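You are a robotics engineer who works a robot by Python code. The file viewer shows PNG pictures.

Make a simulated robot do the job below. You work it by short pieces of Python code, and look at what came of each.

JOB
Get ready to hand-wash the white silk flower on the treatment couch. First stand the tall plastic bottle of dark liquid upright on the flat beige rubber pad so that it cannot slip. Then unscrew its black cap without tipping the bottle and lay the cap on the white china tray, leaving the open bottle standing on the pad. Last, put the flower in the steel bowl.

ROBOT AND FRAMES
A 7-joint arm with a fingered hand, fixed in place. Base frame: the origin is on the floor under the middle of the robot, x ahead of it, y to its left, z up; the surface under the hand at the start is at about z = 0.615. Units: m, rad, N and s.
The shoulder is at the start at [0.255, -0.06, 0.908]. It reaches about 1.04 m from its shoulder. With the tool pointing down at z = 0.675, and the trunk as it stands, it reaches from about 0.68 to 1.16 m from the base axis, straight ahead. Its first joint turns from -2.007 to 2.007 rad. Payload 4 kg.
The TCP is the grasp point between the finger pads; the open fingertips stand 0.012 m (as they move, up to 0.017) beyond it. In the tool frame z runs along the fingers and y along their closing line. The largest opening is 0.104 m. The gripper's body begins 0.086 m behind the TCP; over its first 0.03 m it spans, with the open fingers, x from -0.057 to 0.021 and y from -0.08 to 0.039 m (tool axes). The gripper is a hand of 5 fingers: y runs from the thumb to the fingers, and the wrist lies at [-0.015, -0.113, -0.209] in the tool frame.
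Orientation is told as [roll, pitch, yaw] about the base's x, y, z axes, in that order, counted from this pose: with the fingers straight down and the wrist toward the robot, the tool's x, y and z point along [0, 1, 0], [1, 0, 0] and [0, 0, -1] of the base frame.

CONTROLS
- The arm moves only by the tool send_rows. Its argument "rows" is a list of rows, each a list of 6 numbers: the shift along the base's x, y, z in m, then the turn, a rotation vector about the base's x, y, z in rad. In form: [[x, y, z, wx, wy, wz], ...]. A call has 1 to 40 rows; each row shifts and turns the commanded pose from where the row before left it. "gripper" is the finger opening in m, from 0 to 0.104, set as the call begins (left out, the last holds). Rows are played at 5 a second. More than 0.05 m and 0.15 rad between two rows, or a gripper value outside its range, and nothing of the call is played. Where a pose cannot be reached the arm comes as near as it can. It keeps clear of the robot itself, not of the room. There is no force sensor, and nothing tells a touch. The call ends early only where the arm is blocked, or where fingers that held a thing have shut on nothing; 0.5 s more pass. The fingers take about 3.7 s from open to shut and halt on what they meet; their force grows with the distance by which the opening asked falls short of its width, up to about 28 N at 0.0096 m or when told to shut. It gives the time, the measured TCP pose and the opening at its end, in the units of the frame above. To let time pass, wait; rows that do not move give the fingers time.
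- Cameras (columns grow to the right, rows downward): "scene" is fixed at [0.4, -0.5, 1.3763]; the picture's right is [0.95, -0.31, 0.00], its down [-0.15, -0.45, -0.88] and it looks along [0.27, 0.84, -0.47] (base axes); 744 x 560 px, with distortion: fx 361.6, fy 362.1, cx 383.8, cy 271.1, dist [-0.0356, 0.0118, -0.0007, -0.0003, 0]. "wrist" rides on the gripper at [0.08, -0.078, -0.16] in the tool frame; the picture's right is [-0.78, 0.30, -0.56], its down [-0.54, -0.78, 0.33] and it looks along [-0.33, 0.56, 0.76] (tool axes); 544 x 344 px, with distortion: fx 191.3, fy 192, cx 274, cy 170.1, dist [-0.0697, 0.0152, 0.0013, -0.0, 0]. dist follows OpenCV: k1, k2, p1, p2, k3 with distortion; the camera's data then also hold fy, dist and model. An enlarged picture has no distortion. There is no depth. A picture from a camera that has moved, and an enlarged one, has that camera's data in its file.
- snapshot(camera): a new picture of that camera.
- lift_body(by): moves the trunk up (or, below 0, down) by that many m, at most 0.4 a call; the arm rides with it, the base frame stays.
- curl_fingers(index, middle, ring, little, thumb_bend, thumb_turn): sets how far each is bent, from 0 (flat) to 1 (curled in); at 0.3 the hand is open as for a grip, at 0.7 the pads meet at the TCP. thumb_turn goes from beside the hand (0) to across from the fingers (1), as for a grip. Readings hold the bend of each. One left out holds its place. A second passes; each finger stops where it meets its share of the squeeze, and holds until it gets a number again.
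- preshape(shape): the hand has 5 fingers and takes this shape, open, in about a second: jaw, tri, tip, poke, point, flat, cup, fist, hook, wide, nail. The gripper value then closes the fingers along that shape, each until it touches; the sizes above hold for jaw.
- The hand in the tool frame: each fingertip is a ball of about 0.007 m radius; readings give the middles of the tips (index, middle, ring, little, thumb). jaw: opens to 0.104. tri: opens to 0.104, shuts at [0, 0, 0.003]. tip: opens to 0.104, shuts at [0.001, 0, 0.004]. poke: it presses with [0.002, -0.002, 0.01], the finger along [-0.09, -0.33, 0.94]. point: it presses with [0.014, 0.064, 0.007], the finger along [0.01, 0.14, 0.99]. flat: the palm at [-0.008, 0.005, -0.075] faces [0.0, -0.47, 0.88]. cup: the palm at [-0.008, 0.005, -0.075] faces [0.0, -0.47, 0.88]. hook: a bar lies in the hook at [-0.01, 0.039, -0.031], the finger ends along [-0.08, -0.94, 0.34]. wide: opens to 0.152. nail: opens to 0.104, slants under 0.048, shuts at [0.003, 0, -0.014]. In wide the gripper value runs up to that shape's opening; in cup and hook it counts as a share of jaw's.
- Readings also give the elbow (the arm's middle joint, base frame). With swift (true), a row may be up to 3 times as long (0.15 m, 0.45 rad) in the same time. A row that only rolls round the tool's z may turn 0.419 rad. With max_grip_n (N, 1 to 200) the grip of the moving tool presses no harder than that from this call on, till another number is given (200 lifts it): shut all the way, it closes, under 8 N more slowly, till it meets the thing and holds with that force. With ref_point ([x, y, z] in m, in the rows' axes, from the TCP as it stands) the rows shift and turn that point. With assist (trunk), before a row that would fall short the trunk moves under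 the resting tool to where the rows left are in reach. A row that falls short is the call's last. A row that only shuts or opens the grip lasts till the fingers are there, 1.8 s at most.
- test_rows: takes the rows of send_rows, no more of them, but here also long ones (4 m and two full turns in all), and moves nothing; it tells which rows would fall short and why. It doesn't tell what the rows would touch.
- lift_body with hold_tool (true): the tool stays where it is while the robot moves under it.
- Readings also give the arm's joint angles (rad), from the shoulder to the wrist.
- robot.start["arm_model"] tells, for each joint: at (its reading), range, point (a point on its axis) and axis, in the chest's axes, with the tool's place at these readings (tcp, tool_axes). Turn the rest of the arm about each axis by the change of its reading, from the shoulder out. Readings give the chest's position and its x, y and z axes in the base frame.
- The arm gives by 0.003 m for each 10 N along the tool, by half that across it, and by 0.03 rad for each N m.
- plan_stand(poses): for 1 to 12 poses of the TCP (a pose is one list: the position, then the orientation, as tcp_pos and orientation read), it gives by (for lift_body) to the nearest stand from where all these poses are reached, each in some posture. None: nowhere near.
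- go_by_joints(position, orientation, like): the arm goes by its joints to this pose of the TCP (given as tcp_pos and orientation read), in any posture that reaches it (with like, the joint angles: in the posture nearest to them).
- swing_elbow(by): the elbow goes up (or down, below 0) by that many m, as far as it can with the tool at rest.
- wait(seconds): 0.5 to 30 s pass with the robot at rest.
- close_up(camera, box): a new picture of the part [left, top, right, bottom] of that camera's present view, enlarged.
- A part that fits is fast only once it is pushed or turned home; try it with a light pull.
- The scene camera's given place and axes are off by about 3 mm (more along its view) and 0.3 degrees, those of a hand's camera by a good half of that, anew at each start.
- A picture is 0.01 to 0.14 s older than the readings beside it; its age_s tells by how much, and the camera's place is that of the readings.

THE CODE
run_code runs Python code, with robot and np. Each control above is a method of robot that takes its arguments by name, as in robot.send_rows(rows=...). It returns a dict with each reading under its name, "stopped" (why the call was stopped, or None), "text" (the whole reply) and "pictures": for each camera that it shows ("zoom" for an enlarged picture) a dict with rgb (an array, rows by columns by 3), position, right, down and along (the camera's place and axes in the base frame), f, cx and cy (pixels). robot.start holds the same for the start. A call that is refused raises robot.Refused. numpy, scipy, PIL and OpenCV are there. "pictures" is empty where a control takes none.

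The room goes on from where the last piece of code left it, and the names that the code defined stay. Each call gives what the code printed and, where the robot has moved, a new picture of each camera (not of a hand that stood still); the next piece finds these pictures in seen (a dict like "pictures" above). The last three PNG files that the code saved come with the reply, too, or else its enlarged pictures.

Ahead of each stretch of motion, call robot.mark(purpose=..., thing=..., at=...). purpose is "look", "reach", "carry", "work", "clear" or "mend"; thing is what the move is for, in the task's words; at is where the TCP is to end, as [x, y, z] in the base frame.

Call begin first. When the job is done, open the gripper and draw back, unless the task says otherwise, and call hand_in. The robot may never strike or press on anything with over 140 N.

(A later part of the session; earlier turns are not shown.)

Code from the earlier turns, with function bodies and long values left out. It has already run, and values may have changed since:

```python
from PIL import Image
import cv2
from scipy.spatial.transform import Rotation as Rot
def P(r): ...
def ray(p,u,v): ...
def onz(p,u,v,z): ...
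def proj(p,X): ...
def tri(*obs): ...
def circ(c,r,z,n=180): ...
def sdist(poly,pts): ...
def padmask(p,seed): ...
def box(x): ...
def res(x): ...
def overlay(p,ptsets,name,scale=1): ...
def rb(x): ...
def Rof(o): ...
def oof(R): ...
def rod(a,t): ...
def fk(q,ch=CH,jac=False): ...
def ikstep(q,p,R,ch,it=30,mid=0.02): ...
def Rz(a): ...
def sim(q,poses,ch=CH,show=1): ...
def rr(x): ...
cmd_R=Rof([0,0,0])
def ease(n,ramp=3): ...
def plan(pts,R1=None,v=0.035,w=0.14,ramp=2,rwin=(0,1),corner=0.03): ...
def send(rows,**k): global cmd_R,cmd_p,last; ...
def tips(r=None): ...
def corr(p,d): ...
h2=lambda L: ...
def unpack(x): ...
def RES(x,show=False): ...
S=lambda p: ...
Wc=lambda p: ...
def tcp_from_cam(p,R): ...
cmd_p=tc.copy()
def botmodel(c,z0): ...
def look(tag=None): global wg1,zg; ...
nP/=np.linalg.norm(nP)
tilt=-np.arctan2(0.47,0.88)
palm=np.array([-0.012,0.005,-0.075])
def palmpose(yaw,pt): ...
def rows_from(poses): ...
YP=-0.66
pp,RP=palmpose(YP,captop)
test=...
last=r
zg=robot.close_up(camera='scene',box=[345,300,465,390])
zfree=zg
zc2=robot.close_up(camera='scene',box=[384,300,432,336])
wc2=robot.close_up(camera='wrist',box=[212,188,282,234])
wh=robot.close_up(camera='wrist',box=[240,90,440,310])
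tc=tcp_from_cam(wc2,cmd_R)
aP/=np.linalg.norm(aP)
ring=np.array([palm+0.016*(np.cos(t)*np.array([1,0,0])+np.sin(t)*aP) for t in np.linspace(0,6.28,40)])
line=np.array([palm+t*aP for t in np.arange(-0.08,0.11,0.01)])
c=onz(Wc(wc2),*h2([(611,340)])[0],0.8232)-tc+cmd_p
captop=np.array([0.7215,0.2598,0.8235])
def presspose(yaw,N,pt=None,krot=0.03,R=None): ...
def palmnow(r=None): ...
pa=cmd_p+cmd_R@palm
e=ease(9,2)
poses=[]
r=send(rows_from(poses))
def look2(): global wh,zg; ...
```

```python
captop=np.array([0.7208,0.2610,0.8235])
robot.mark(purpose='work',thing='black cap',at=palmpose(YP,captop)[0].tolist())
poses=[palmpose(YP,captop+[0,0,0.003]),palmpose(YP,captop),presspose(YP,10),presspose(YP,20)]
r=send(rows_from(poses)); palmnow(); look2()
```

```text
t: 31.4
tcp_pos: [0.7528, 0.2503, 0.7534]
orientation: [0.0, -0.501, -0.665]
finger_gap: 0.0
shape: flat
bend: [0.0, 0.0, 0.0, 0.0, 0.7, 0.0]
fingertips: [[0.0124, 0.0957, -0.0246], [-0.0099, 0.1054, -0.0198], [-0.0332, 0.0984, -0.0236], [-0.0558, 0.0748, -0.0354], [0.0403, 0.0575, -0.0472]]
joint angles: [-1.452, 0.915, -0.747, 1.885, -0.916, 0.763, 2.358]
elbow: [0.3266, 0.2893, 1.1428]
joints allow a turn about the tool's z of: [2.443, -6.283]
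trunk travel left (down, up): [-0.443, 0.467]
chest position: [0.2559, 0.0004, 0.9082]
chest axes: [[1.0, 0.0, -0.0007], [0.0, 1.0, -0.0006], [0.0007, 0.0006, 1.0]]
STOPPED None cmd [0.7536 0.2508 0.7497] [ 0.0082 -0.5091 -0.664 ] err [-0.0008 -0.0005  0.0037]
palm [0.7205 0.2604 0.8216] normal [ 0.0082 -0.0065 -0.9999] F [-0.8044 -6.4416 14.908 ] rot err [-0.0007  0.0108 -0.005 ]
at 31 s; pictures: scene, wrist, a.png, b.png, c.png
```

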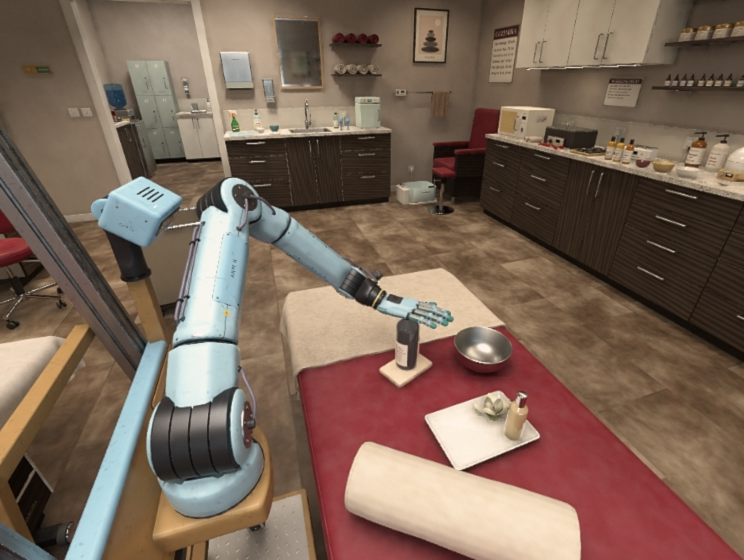

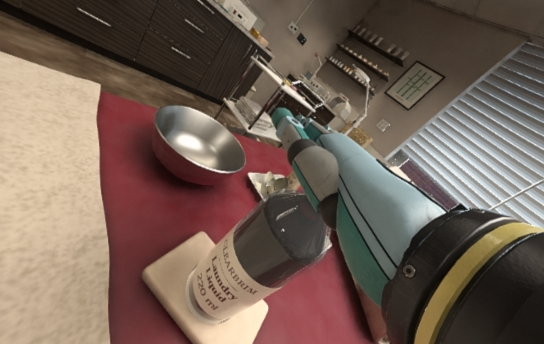

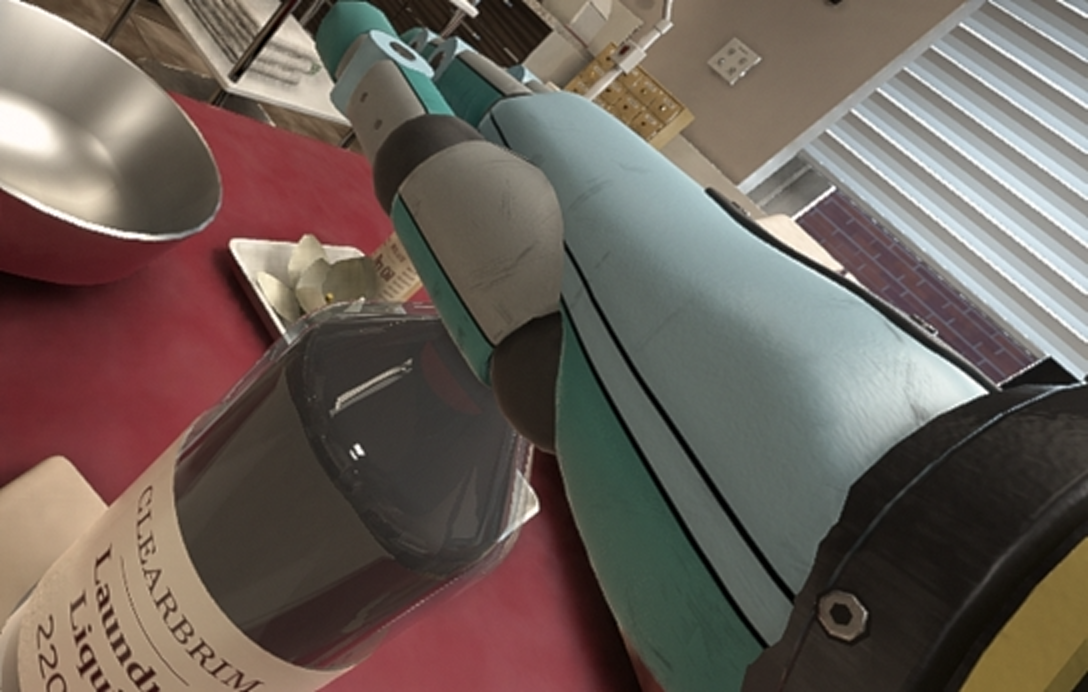

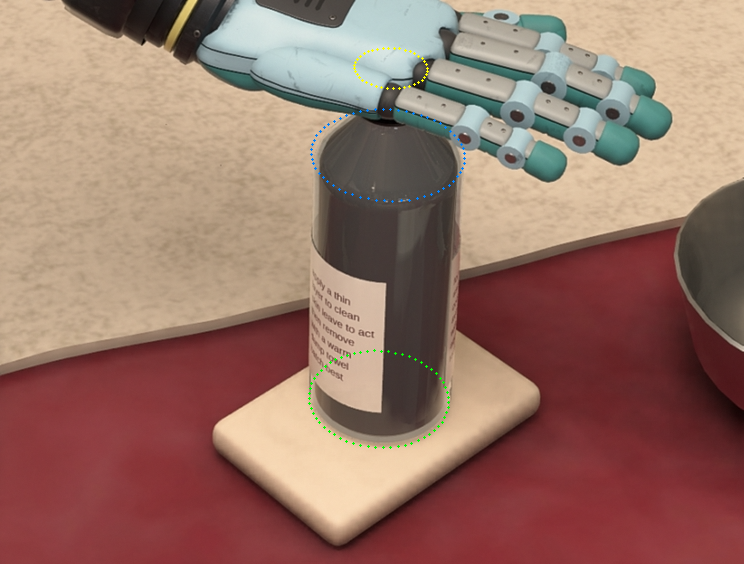

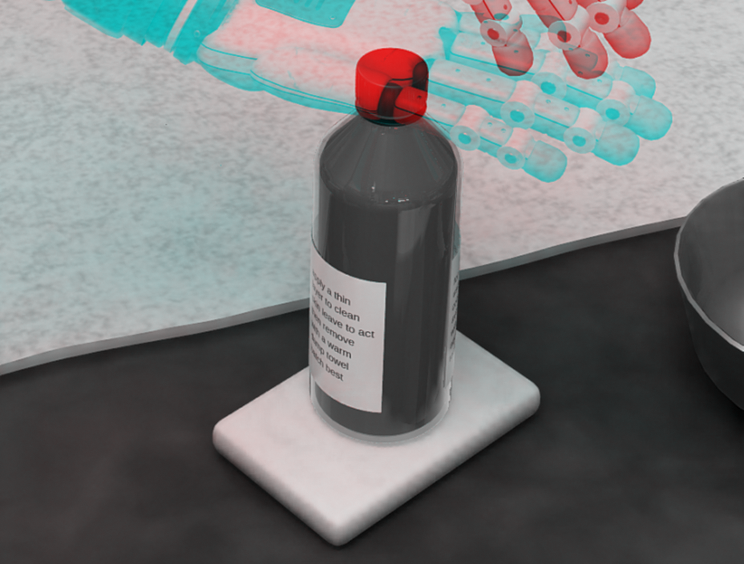

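```python
captop=np.array([0.7208,0.2610,0.8216])
poses=[presspose(YP,N,krot=0.024) for N in (26,38,50)]
r=send(rows_from(poses)); palmnow(); look2()
```

```text
t: 32.4
tcp_pos: [0.755, 0.2505, 0.7512]
orientation: [0.012, -0.513, -0.671]
finger_gap: 0.0
shape: flat
bend: [0.0, 0.0, 0.0, 0.0, 0.7, 0.0]
fingertips: [[0.0124, 0.0957, -0.0246], [-0.0099, 0.1054, -0.0198], [-0.0332, 0.0984, -0.0236], [-0.0558, 0.0748, -0.0354], [0.0403, 0.0575, -0.0472]]
joint angles: [-1.456, 0.925, -0.754, 1.881, -0.918, 0.763, 2.372]
elbow: [0.3222, 0.291, 1.1414]
joints allow a turn about the tool's z of: [2.443, -0.524]
trunk travel left (down, up): [-0.443, 0.467]
chest position: [0.2551, 0.0009, 0.9086]
chest axes: [[1.0, 0.0, 0.0], [0.0, 1.0, -0.0003], [0.0, 0.0003, 1.0]]
STOPPED None cmd [0.755  0.2496 0.7398] [ 0.0167 -0.5276 -0.6681] err [-0.      0.0009  0.0114]
palm [0.7216 0.2605 0.8189] normal [ 0.0241 -0.0057 -0.9997] F [13.0716 -4.1742 46.5309] rot err [ 0.0059  0.014  -0.0052]
at 32 s; pictures: scene, wrist, a.png, b.png, c.png
```

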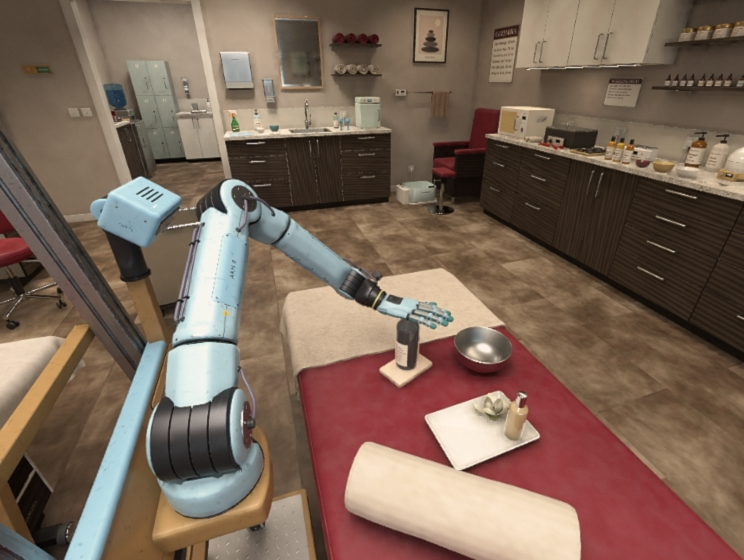

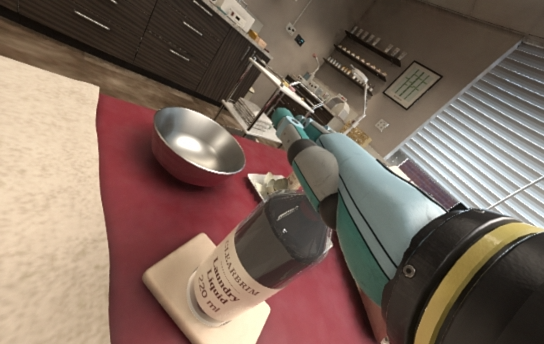

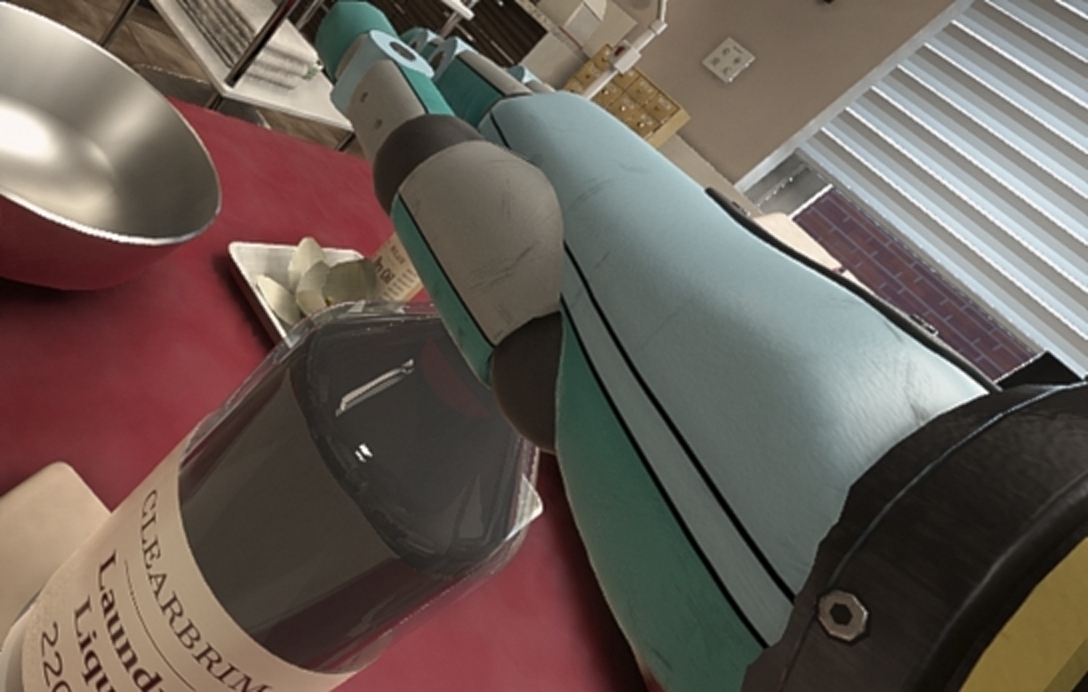

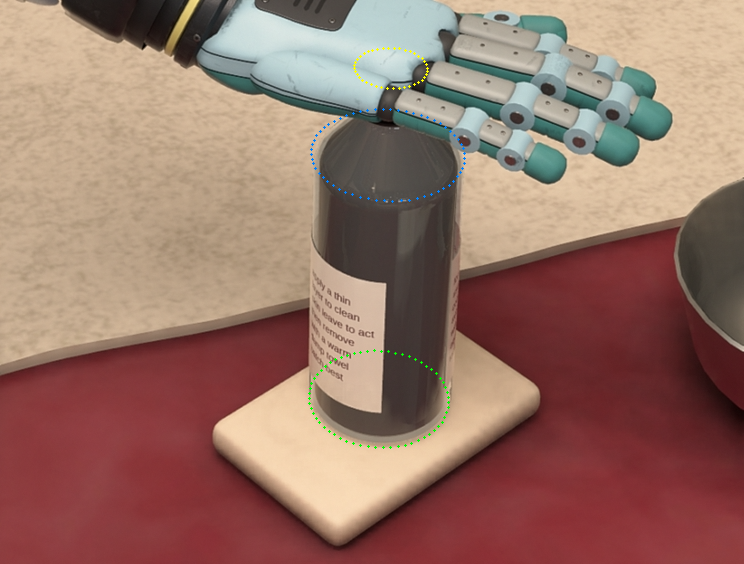

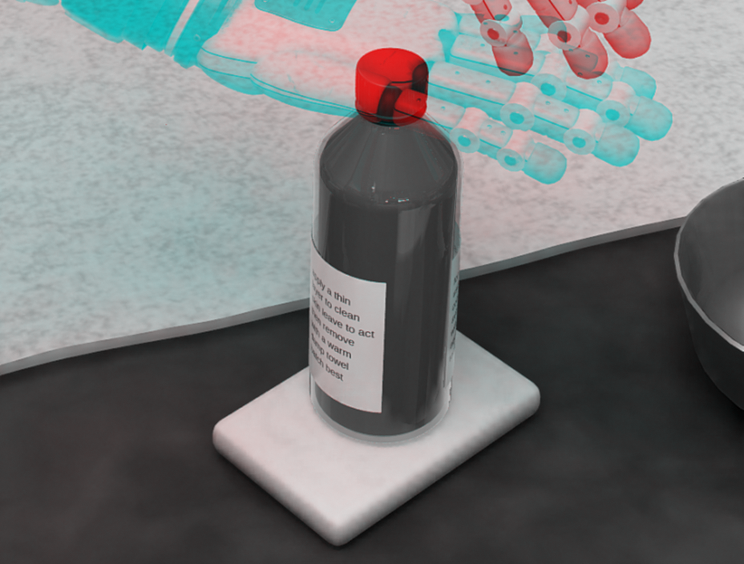

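```python
captop=np.array([0.7208,0.2610,0.8200])
poses=[presspose(YP,N,krot=k) for N,k in ((58,0.016),(72,0.012))]+[presspose(YP+a,72,krot=0.012) for a in np.cumsum([0.03,0.07,0.1,0.1,0.07,0.03])]
rows=rows_from(poses); print(robot.test_rows(rows=rows.tolist())['text'])
r=send(rows); palmnow(); look2(); YP+=0.4
```

```text
every row is in reach
fingertips at the last pose, as now bent (base frame): [[0.831, 0.255, 0.799], [0.836, 0.231, 0.801], [0.821, 0.211, 0.8], [0.791, 0.197, 0.799], [0.795, 0.294, 0.8]]
t: 35.1
tcp_pos: [0.7572, 0.2601, 0.7513]
orientation: [0.016, -0.496, -0.282]
finger_gap: 0.0
shape: flat
bend: [0.0, 0.0, 0.0, 0.0, 0.7, 0.0]
fingertips: [[0.0124, 0.0957, -0.0246], [-0.0099, 0.1054, -0.0198], [-0.0332, 0.0984, -0.0236], [-0.0558, 0.0748, -0.0354], [0.0403, 0.0575, -0.0472]]
joint angles: [-1.751, 1.237, -1.246, 2.093, -0.785, 0.016, 2.229]
elbow: [0.2207, 0.3436, 1.0369]
joints allow a turn about the tool's z of: [2.967, 0.0]
trunk travel left (down, up): [-0.443, 0.467]
chest position: [0.2548, 0.0006, 0.9085]
chest axes: [[1.0, -0.0001, 0.0005], [0.0001, 1.0, -0.0001], [-0.0005, 0.0001, 1.0]]
STOPPED None cmd [0.7581 0.2635 0.7323] [ 0.0119 -0.5172 -0.2658] err [-0.0009 -0.0034  0.019 ]
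palm [0.7236 0.2561 0.8195] normal [ 0.0091  0.0121 -0.9999] F [ 19.7174 -29.1538  77.6877] rot err [ 0.0092  0.0195 -0.0143]
at 35 s; pictures: scene, wrist, a.png, b.png, c.png
```

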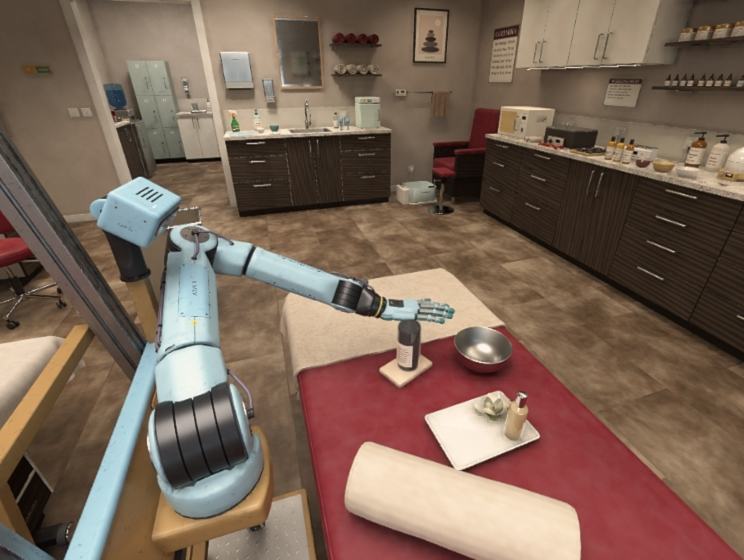

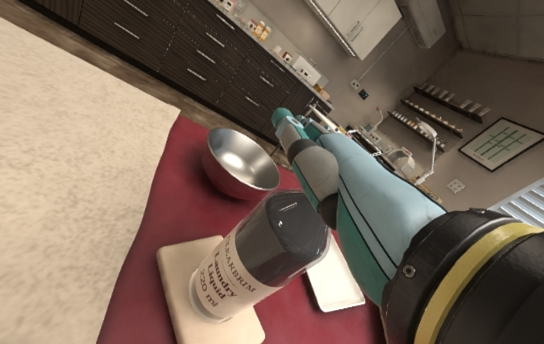

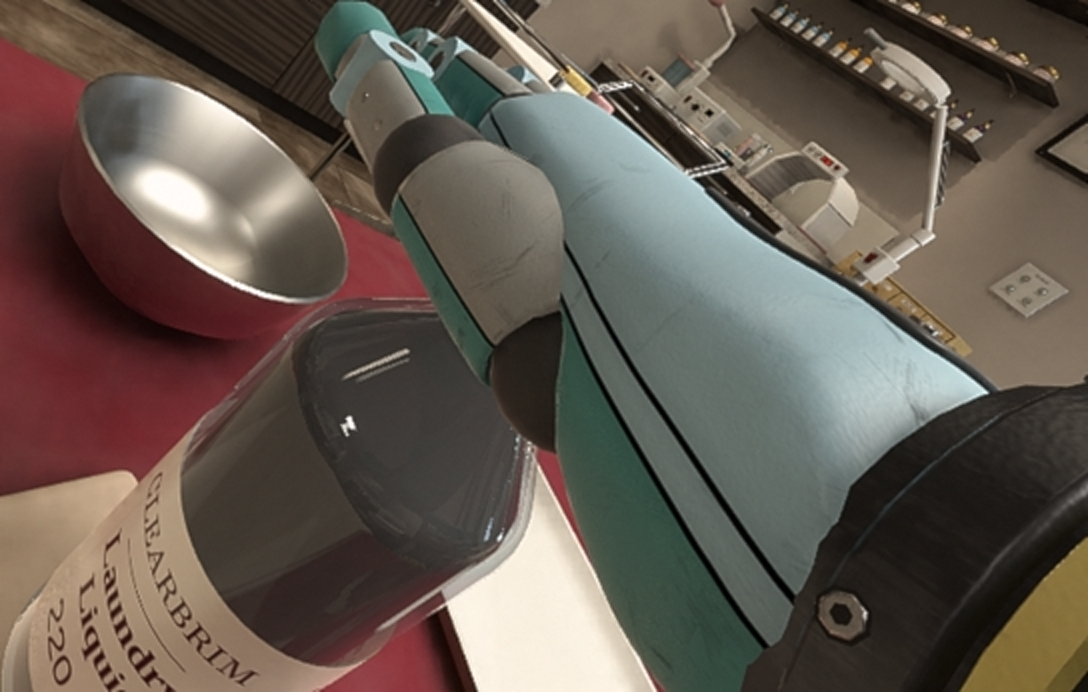

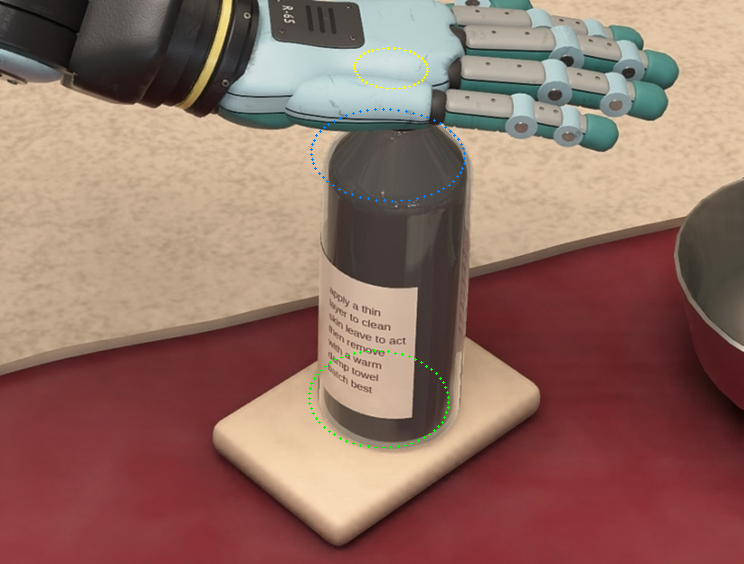

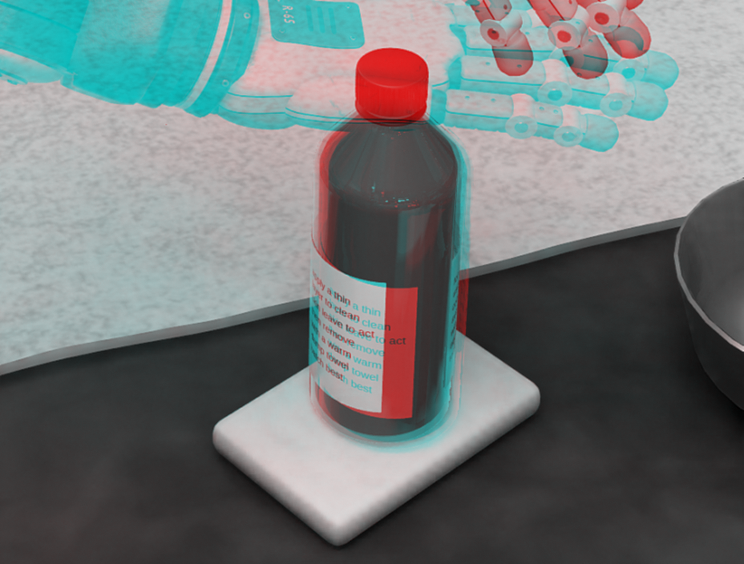

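```python
zA=robot.close_up(camera='scene',box=[384,300,432,336])
zB=robot.close_up(camera='scene',box=[378,342,438,387])
g=lambda p:((P(p)['rgb']/255.)**0.7*255).astype(np.uint8)
Image.fromarray(np.hstack([g(zc2)[:,150:650],g(zA)[:,150:650]])).save('a.png')
crop=lambda p:cv2.resize(g(p)[100:470,290:490],None,fx=2.5,fy=2.5,interpolation=cv2.INTER_CUBIC)
Image.fromarray(np.hstack([crop(zfree),crop(zg)])).save('b.png')
Image.fromarray(g(zB)).save('c.png')
```

```text
at 35 s; pictures: a.png, b.png, c.png
```

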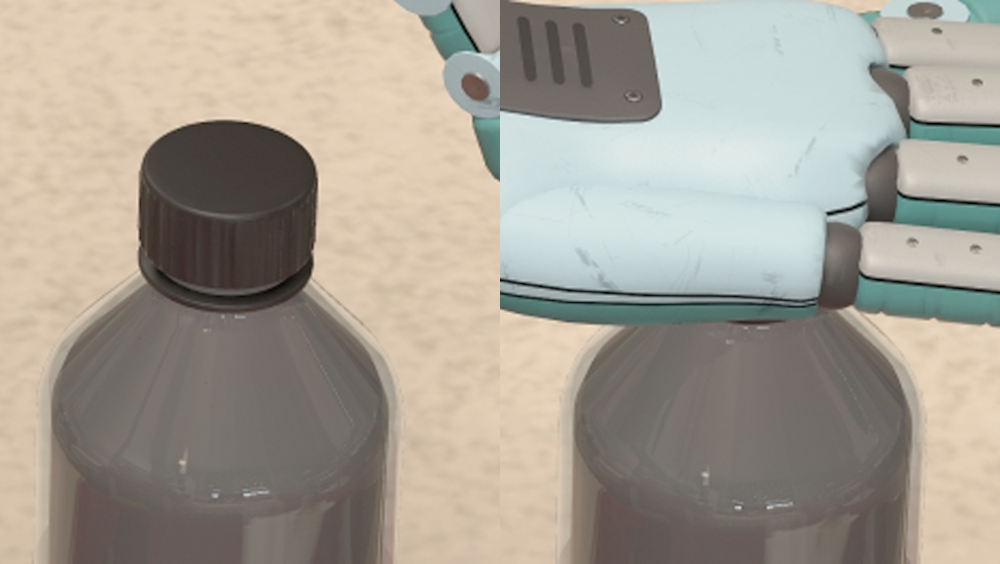

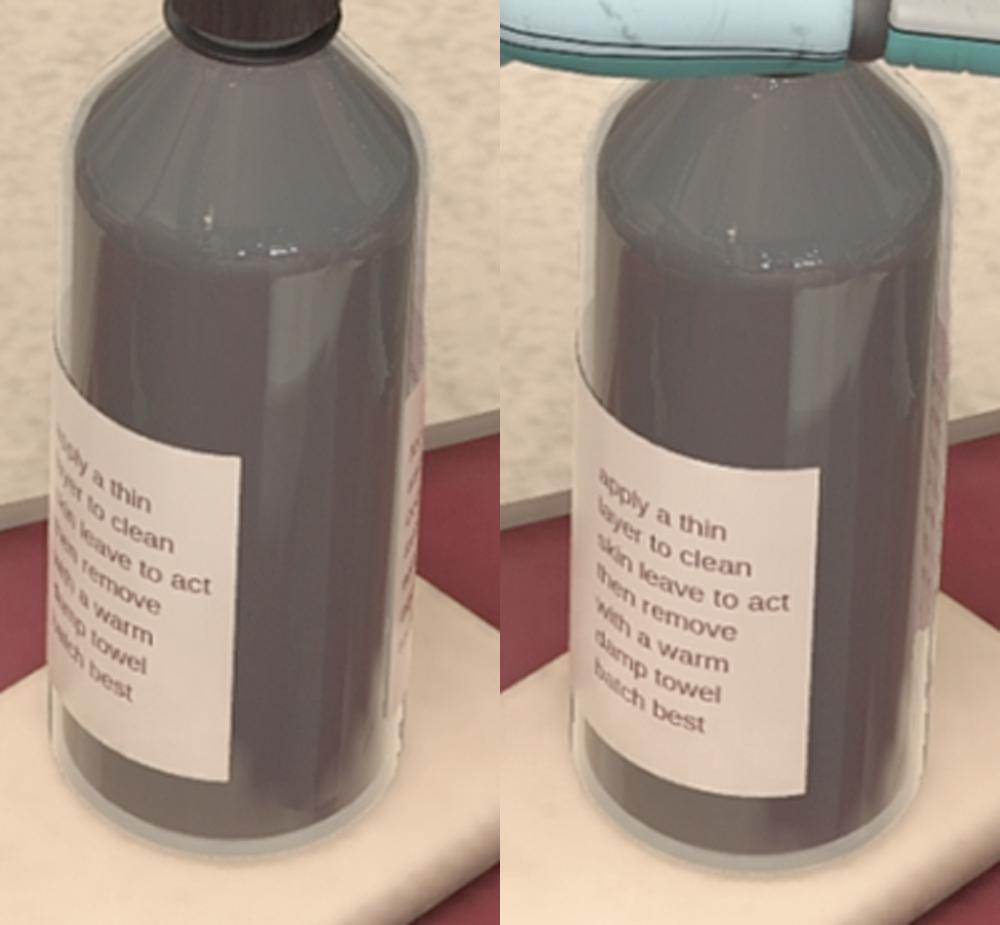

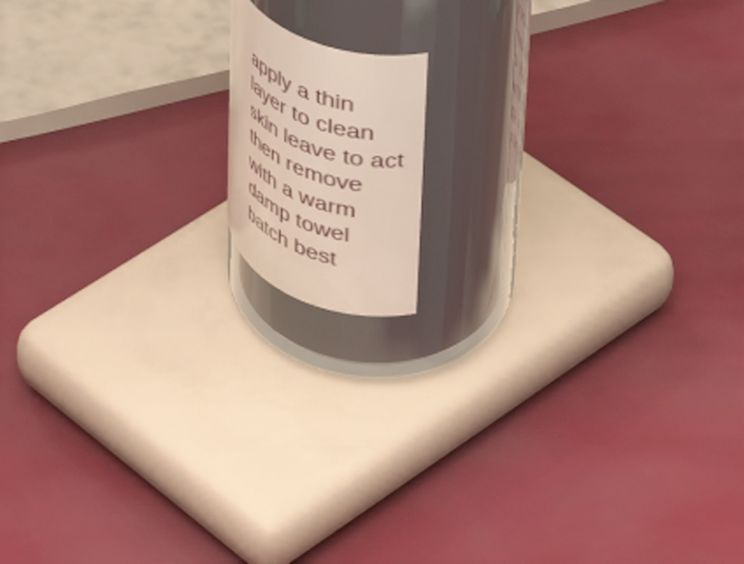

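```python
def twist_poses(c,angs,dz=0,p=None,R=None):
    p=cmd_p if p is None else p; R=cmd_R if R is None else R
    c=np.array([c[0],c[1],0]); dz=np.broadcast_to(dz,(len(angs),))
    return [(c+Rz(a)@(p-c)+[0,0,d],Rz(a)@R) for a,d in zip(angs,dz)]
zprev=zg; zBprev=zB
poses=twist_poses([0.7234,0.2578],np.cumsum([0,0.015,0.025,0.03,0.03,0.03,0.03,0.025,0.015]),-0.003)
rows=rows_from(poses); print(robot.test_rows(rows=rows.tolist())['text'])
r=send(rows); palmnow(); look2(); YP+=0.2
zB=robot.close_up(camera='scene',box=[378,342,438,387])
Image.fromarray(np.hstack([g(zBprev)[:,130:630],g(zB)[:,130:630]])).save('c.png')
```

```text
every row is in reach
fingertips at the last pose, as now bent (base frame): [[0.829, 0.276, 0.796], [0.839, 0.254, 0.798], [0.828, 0.231, 0.797], [0.801, 0.211, 0.796], [0.786, 0.307, 0.797]]
t: 39.2
tcp_pos: [0.758, 0.2673, 0.7501]
orientation: [0.018, -0.487, -0.082]
finger_gap: 0.0
shape: flat
bend: [0.0, 0.0, 0.0, 0.0, 0.7, 0.0]
fingertips: [[0.0124, 0.0957, -0.0246], [-0.0099, 0.1054, -0.0198], [-0.0332, 0.0984, -0.0236], [-0.0558, 0.0748, -0.0354], [0.0403, 0.0575, -0.0472]]
joint angles: [-1.609, 0.979, -1.012, 2.169, 0.705, -0.351, 0.475]
elbow: [0.2782, 0.3055, 1.13]
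joints allow a turn about the tool's z of: [0.349, -6.283]
trunk travel left (down, up): [-0.443, 0.467]
chest position: [0.2539, 0.0003, 0.9087]
chest axes: [[1.0, 0.0, 0.0006], [0.0, 1.0, 0.0002], [-0.0006, -0.0002, 1.0]]
STOPPED None cmd [0.7563 0.2703 0.7293] [ 0.0119 -0.5172 -0.0658] err [ 0.0017 -0.003   0.0208]
palm [0.7264 0.2565 0.8185] normal [-0.0023  0.0161 -0.9999] F [ 38.7801 -21.0225  87.1376] rot err [ 0.0075  0.0298 -0.0133]
at 39 s; pictures: scene, wrist, a.png, b.png, c.png
```

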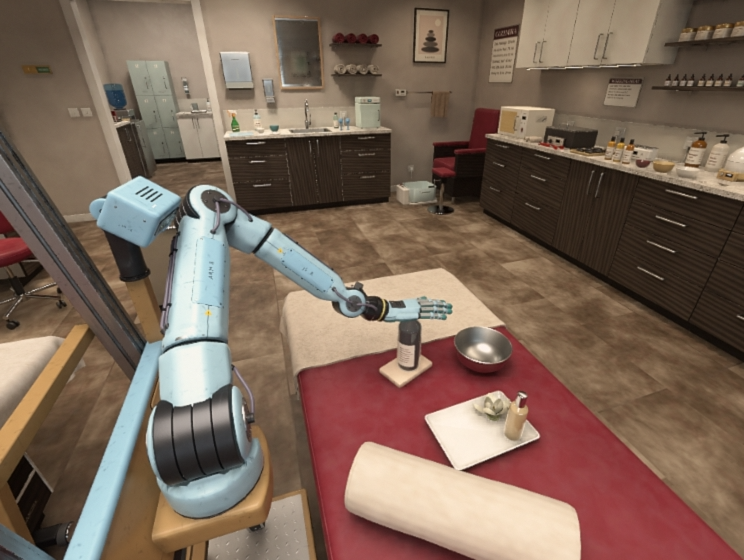

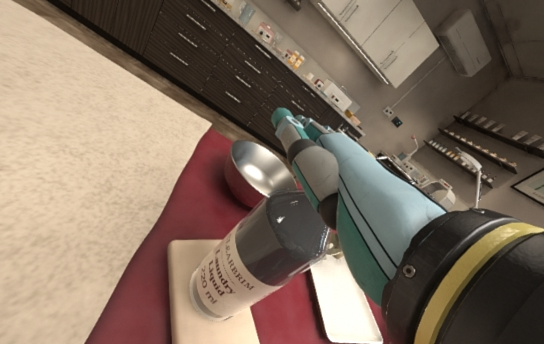

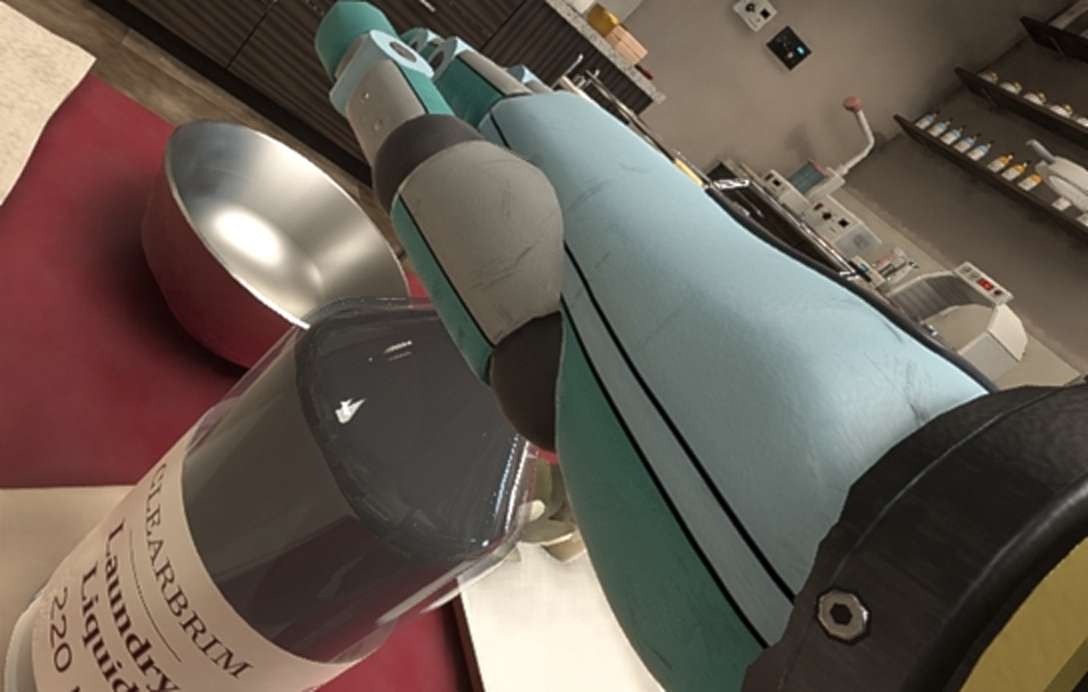

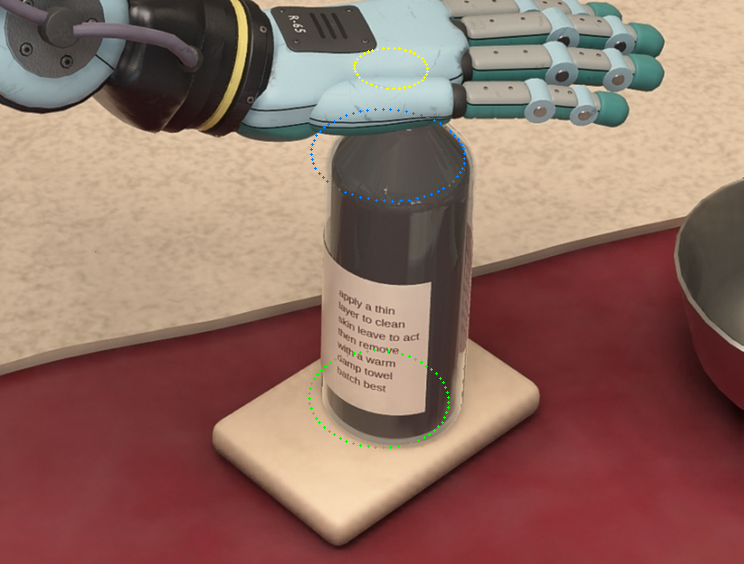

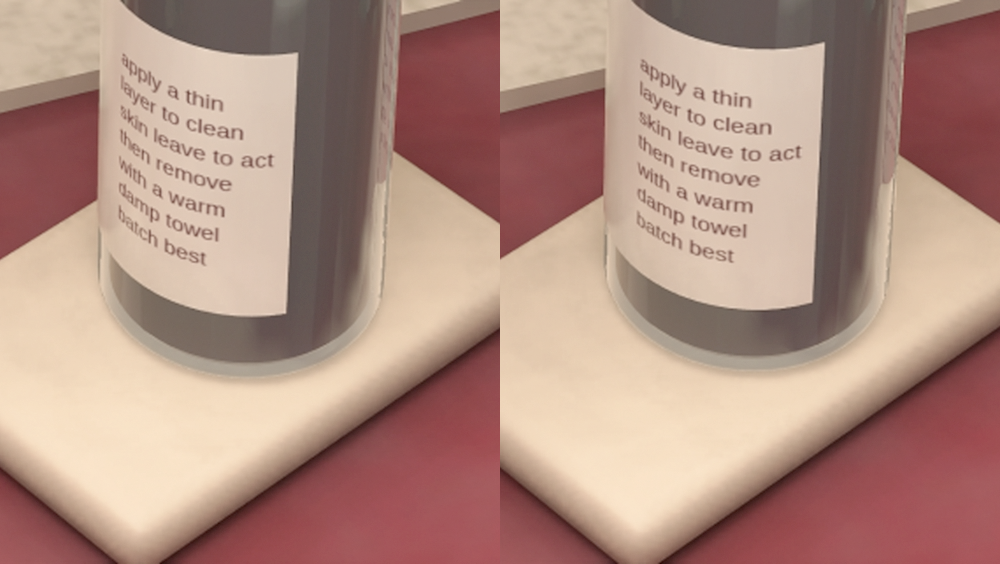

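```python
cb=np.array([0.7255,0.2578])
Ra=Rof([0.012,-0.487,-0.078]); pa=np.array([cb[0],cb[1],0.8225])
p1=pa-Ra@palm
from scipy.spatial.transform import Slerp
sl=Slerp([0,1],Rot.from_matrix([cmd_R,Ra]))
poses=[(cmd_p+(p1-cmd_p)*t,sl(t).as_matrix()) for t in (0.2,0.45,0.72,1)]+[(p1+[0,0,0.008],Ra)]
Y1=-1.3; Rh=Rof([0,0,Y1]); ph=np.array([cb[0],cb[1],0.856]); pb=ph+Rh@palm; pa2=pa+[0,0,0.008]
for t in ease(13,2):
    R=Rof([0.012*(1-t),-0.487*(1-t),-0.078+(Y1+0.078)*t]); pt=pa2+(pb-pa2)*np.array([t,t,1-(1-t)**1.5]); poses.append((pt-R@palm,R))
rows=rows_from(poses)
print(np.linalg.norm(rows[:,3:],axis=1).max())
print(robot.test_rows(rows=rows.tolist()+[[0,0,-0.036,0,0,0]]+[[0,0,0,0,0,0.3]]*20)['text'])
```

```text
0.11999753717514441
would fall short: row 29, 30, 31, 32, 33, 34, 35, 36, 37, 38 (row 29: joint 7 at its end (1 is at the shoulder); short by 0.0 m and 0.332 rad; another posture of the arm reaches the last pose; with assist the robot looks for a place from which the rows are in reach)
fingertips at the last pose, as now bent (base frame): [[0.737, 0.161, 0.843], [0.715, 0.151, 0.839], [0.692, 0.159, 0.843], [0.67, 0.183, 0.855], [0.766, 0.199, 0.866]]
at 39 s; pictures: scene, wrist
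```

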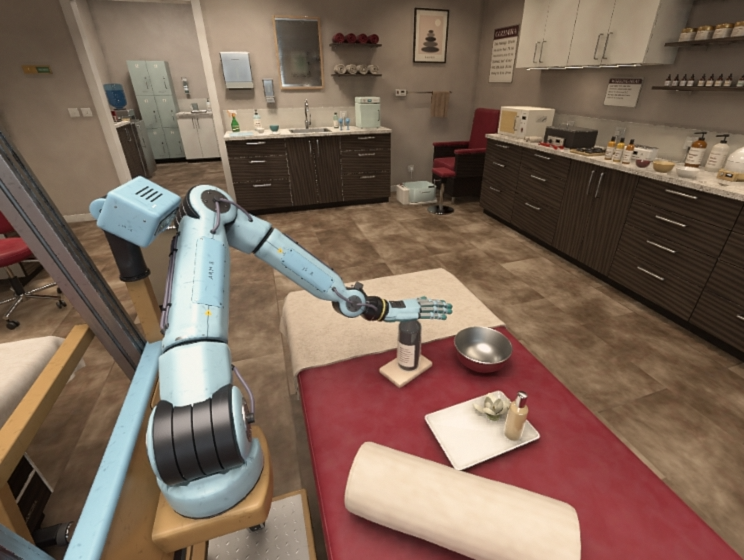

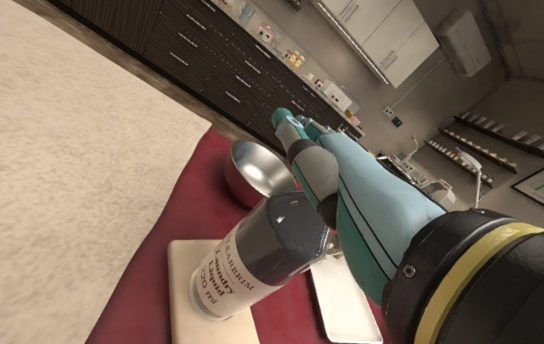

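```python
def path_back(pw,yw,Y1=-1.3,n=14):
    poses=[(cmd_p+(p1-cmd_p)*t,sl(t).as_matrix()) for t in (0.2,0.45,0.72,1)]+[(p1+[0,0,0.008],Ra)]
    Rh=Rof([0,0,Y1]); pb=ph+Rh@palm
    for t in ease(n,2):
        a=np.clip((t-pw[0])/(pw[1]-pw[0]),0,1); b=np.clip((t-yw[0])/(yw[1]-yw[0]),0,1)
        R=Rof([0.012*(1-a),-0.487*(1-a),-0.078+(Y1+0.078)*b]); pt=pa2+(pb-pa2)*np.array([t,t,max(a,1-(1-t)**1.5)]); poses.append((pt-R@palm,R))
    return rows_from(poses)
for pw,yw in [((0,0.5),(0.2,1)),((0,0.4),(0,1)),((0.3,1),(0,1)),((0.5,1),(0,0.8)),((0,0.3),(0.3,1))]:
    rows=path_back(pw,yw)
    print(pw,yw,np.linalg.norm(rows[:,3:],axis=1).max(),robot.test_rows(rows=rows.tolist()+[[0,0,-0.036,0,0,0]]+[[0,0,0,0,0,0.3]]*20)['text'].split('\n')[0])
```

```text
(0, 0.5) (0.2, 1) 0.15129087488702572 would fall short: row 30, 31, 32, 33, 34, 35, 36, 37, 38, 39 (row 30: joint 7 at its end (1 is at the shoulder); short by 0.0 m and 0.332 rad; another posture of the arm reaches the last pose; with assist the robot looks for a place from which the rows are in reach)
(0, 0.4) (0, 1) 0.14432096948026504 would fall short: row 30, 31, 32, 33, 34, 35, 36, 37, 38, 39 (row 30: joint 7 at its end (1 is at the shoulder); short by 0.0 m and 0.332 rad; another posture of the arm reaches the last pose; with assist the robot looks for a place from which the rows are in reach)
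(0.3, 1) (0, 1) 0.11769868430267326 would fall short: row 30, 31, 32, 33, 34, 35, 36, 37, 38, 39 (row 30: joint 7 at its end (1 is at the shoulder); short by 0.0 m and 0.332 rad; another posture of the arm reaches the last pose; with assist the robot looks for a place from which the rows are in reach)
(0.5, 1) (0, 0.8) 0.1516778710892153 would fall short: row 40 (row 40: joint 6, 7 at its end (1 is at the shoulder); short by 0.002 m and 0.314 rad; another posture of the arm reaches the last pose; with assist the robot looks for a place from which the rows are in reach)
(0, 0.3) (0.3, 1) 0.14547619047619062 would fall short: row 30, 31, 32, 33, 34, 35, 36, 37, 38, 39 (row 30: joint 7 at its end (1 is at the shoulder); short by 0.001 m and 0.332 rad; another posture of the arm reaches the last pose; with assist the robot looks for a place from which the rows are in reach)
at 39 s; pictures: scene, wrist
```

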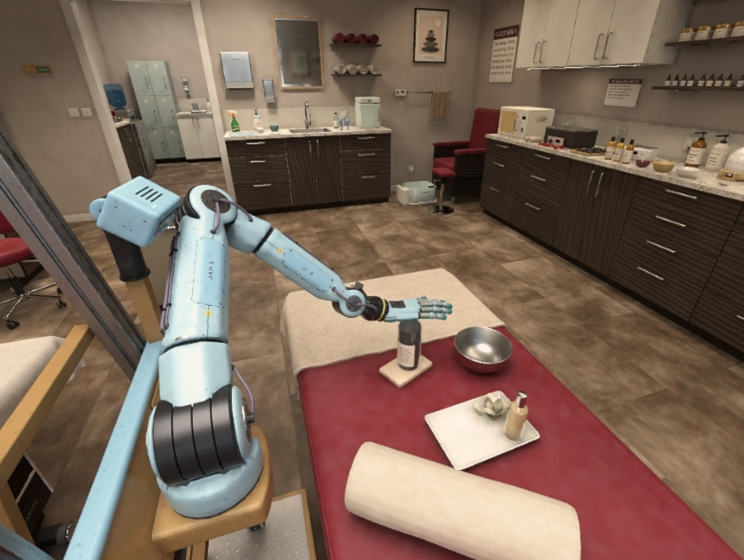

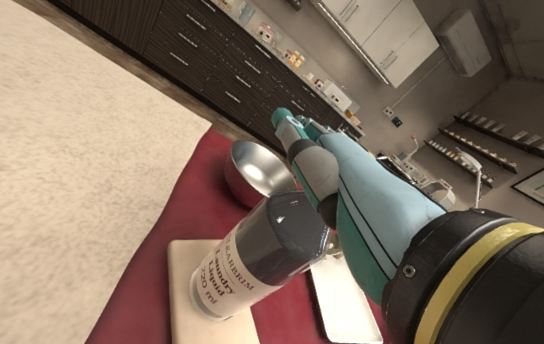

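```python
rows=path_back((0.5,1),(0,0.8),n=15)
t=robot.test_rows(rows=rows.tolist()+[[0,0,-0.036,0,0,0]]+[[0,0,0,0,0,0.3]]*18)['text'];print(t)
assert t.startswith('every')
robot.mark(purpose='mend',thing='black cap',at=[cb[0],cb[1],0.82])
r=send(rows)
r=robot.preshape(shape='tri'); last=r; print(r['text'])
zc3=robot.close_up(camera='scene',box=[384,300,432,336])
wc3=robot.close_up(camera='wrist',box=[212,188,282,234])
zg=robot.close_up(camera='scene',box=[345,300,465,390]); zfree2=zg
Image.fromarray(np.hstack([g(zc2)[:,150:650],g(zc3)[:,150:650]])).save('a.png')
Image.fromarray(cv2.resize(np.hstack([g(wc2)[30:330,130:430],g(wc3)[30:330,130:430]]),None,fx=2,fy=2,interpolation=cv2.INTER_CUBIC)).save('b.png')
overlay(zg,[],'c.png')
```

```text
every row is in reach
fingertips at the last pose, as now bent (base frame): [[0.681, 0.172, 0.842], [0.657, 0.176, 0.838], [0.643, 0.196, 0.843], [0.638, 0.228, 0.855], [0.726, 0.188, 0.866]]
t: 44.2
tcp_pos: [0.7261, 0.2581, 0.8547]
orientation: [-0.001, 0.002, -1.3]
finger_gap: 0.0
shape: flat
bend: [0.0, 0.0, 0.0, 0.0, 0.7, 0.0]
fingertips: [[0.0124, 0.0957, -0.0246], [-0.0099, 0.1054, -0.0198], [-0.0332, 0.0984, -0.0236], [-0.0558, 0.0748, -0.0354], [0.0403, 0.0575, -0.0472]]
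joint angles: [-1.548, 1.178, -1.522, 1.585, 0.55, 1.36, 1.368]
elbow: [0.3036, 0.3303, 1.0679]
joints allow a turn about the tool's z of: [1.571, -0.349]
trunk travel left (down, up): [-0.443, 0.467]
chest position: [0.2558, 0.0001, 0.9078]
chest axes: [[1.0, 0.0, -0.0009], [0.0, 1.0, -0.0008], [0.0009, 0.0008, 1.0]]
STOPPED None cmd [0.7255 0.2578 0.856 ] [ 0.   0.  -1.3] err [ 0.0006  0.0003 -0.0013]
t: 45.1
tcp_pos: [0.726, 0.2583, 0.8547]
orientation: [-0.001, 0.002, -1.3]
finger_gap: 0.0978
shape: tri
bend: [0.28, 0.3, 0.93, 0.93, 0.32, 0.93]
fingertips: [[0.0089, 0.0615, 0.0016], [-0.0084, 0.0603, 0.0042], [-0.0241, -0.007, -0.0524], [-0.0358, -0.0076, -0.0574], [0.007, -0.0535, 0.0036]]
joint angles: [-1.548, 1.178, -1.522, 1.587, 0.55, 1.36, 1.367]
elbow: [0.3033, 0.3302, 1.0687]
trunk travel left (down, up): [-0.443, 0.467]
chest position: [0.2558, 0.0001, 0.9078]
chest axes: [[1.0, 0.0, -0.0009], [0.0, 1.0, -0.0008], [0.0009, 0.0008, 1.0]]
at 47 s; pictures: scene, wrist, a.png, b.png, c.png
```

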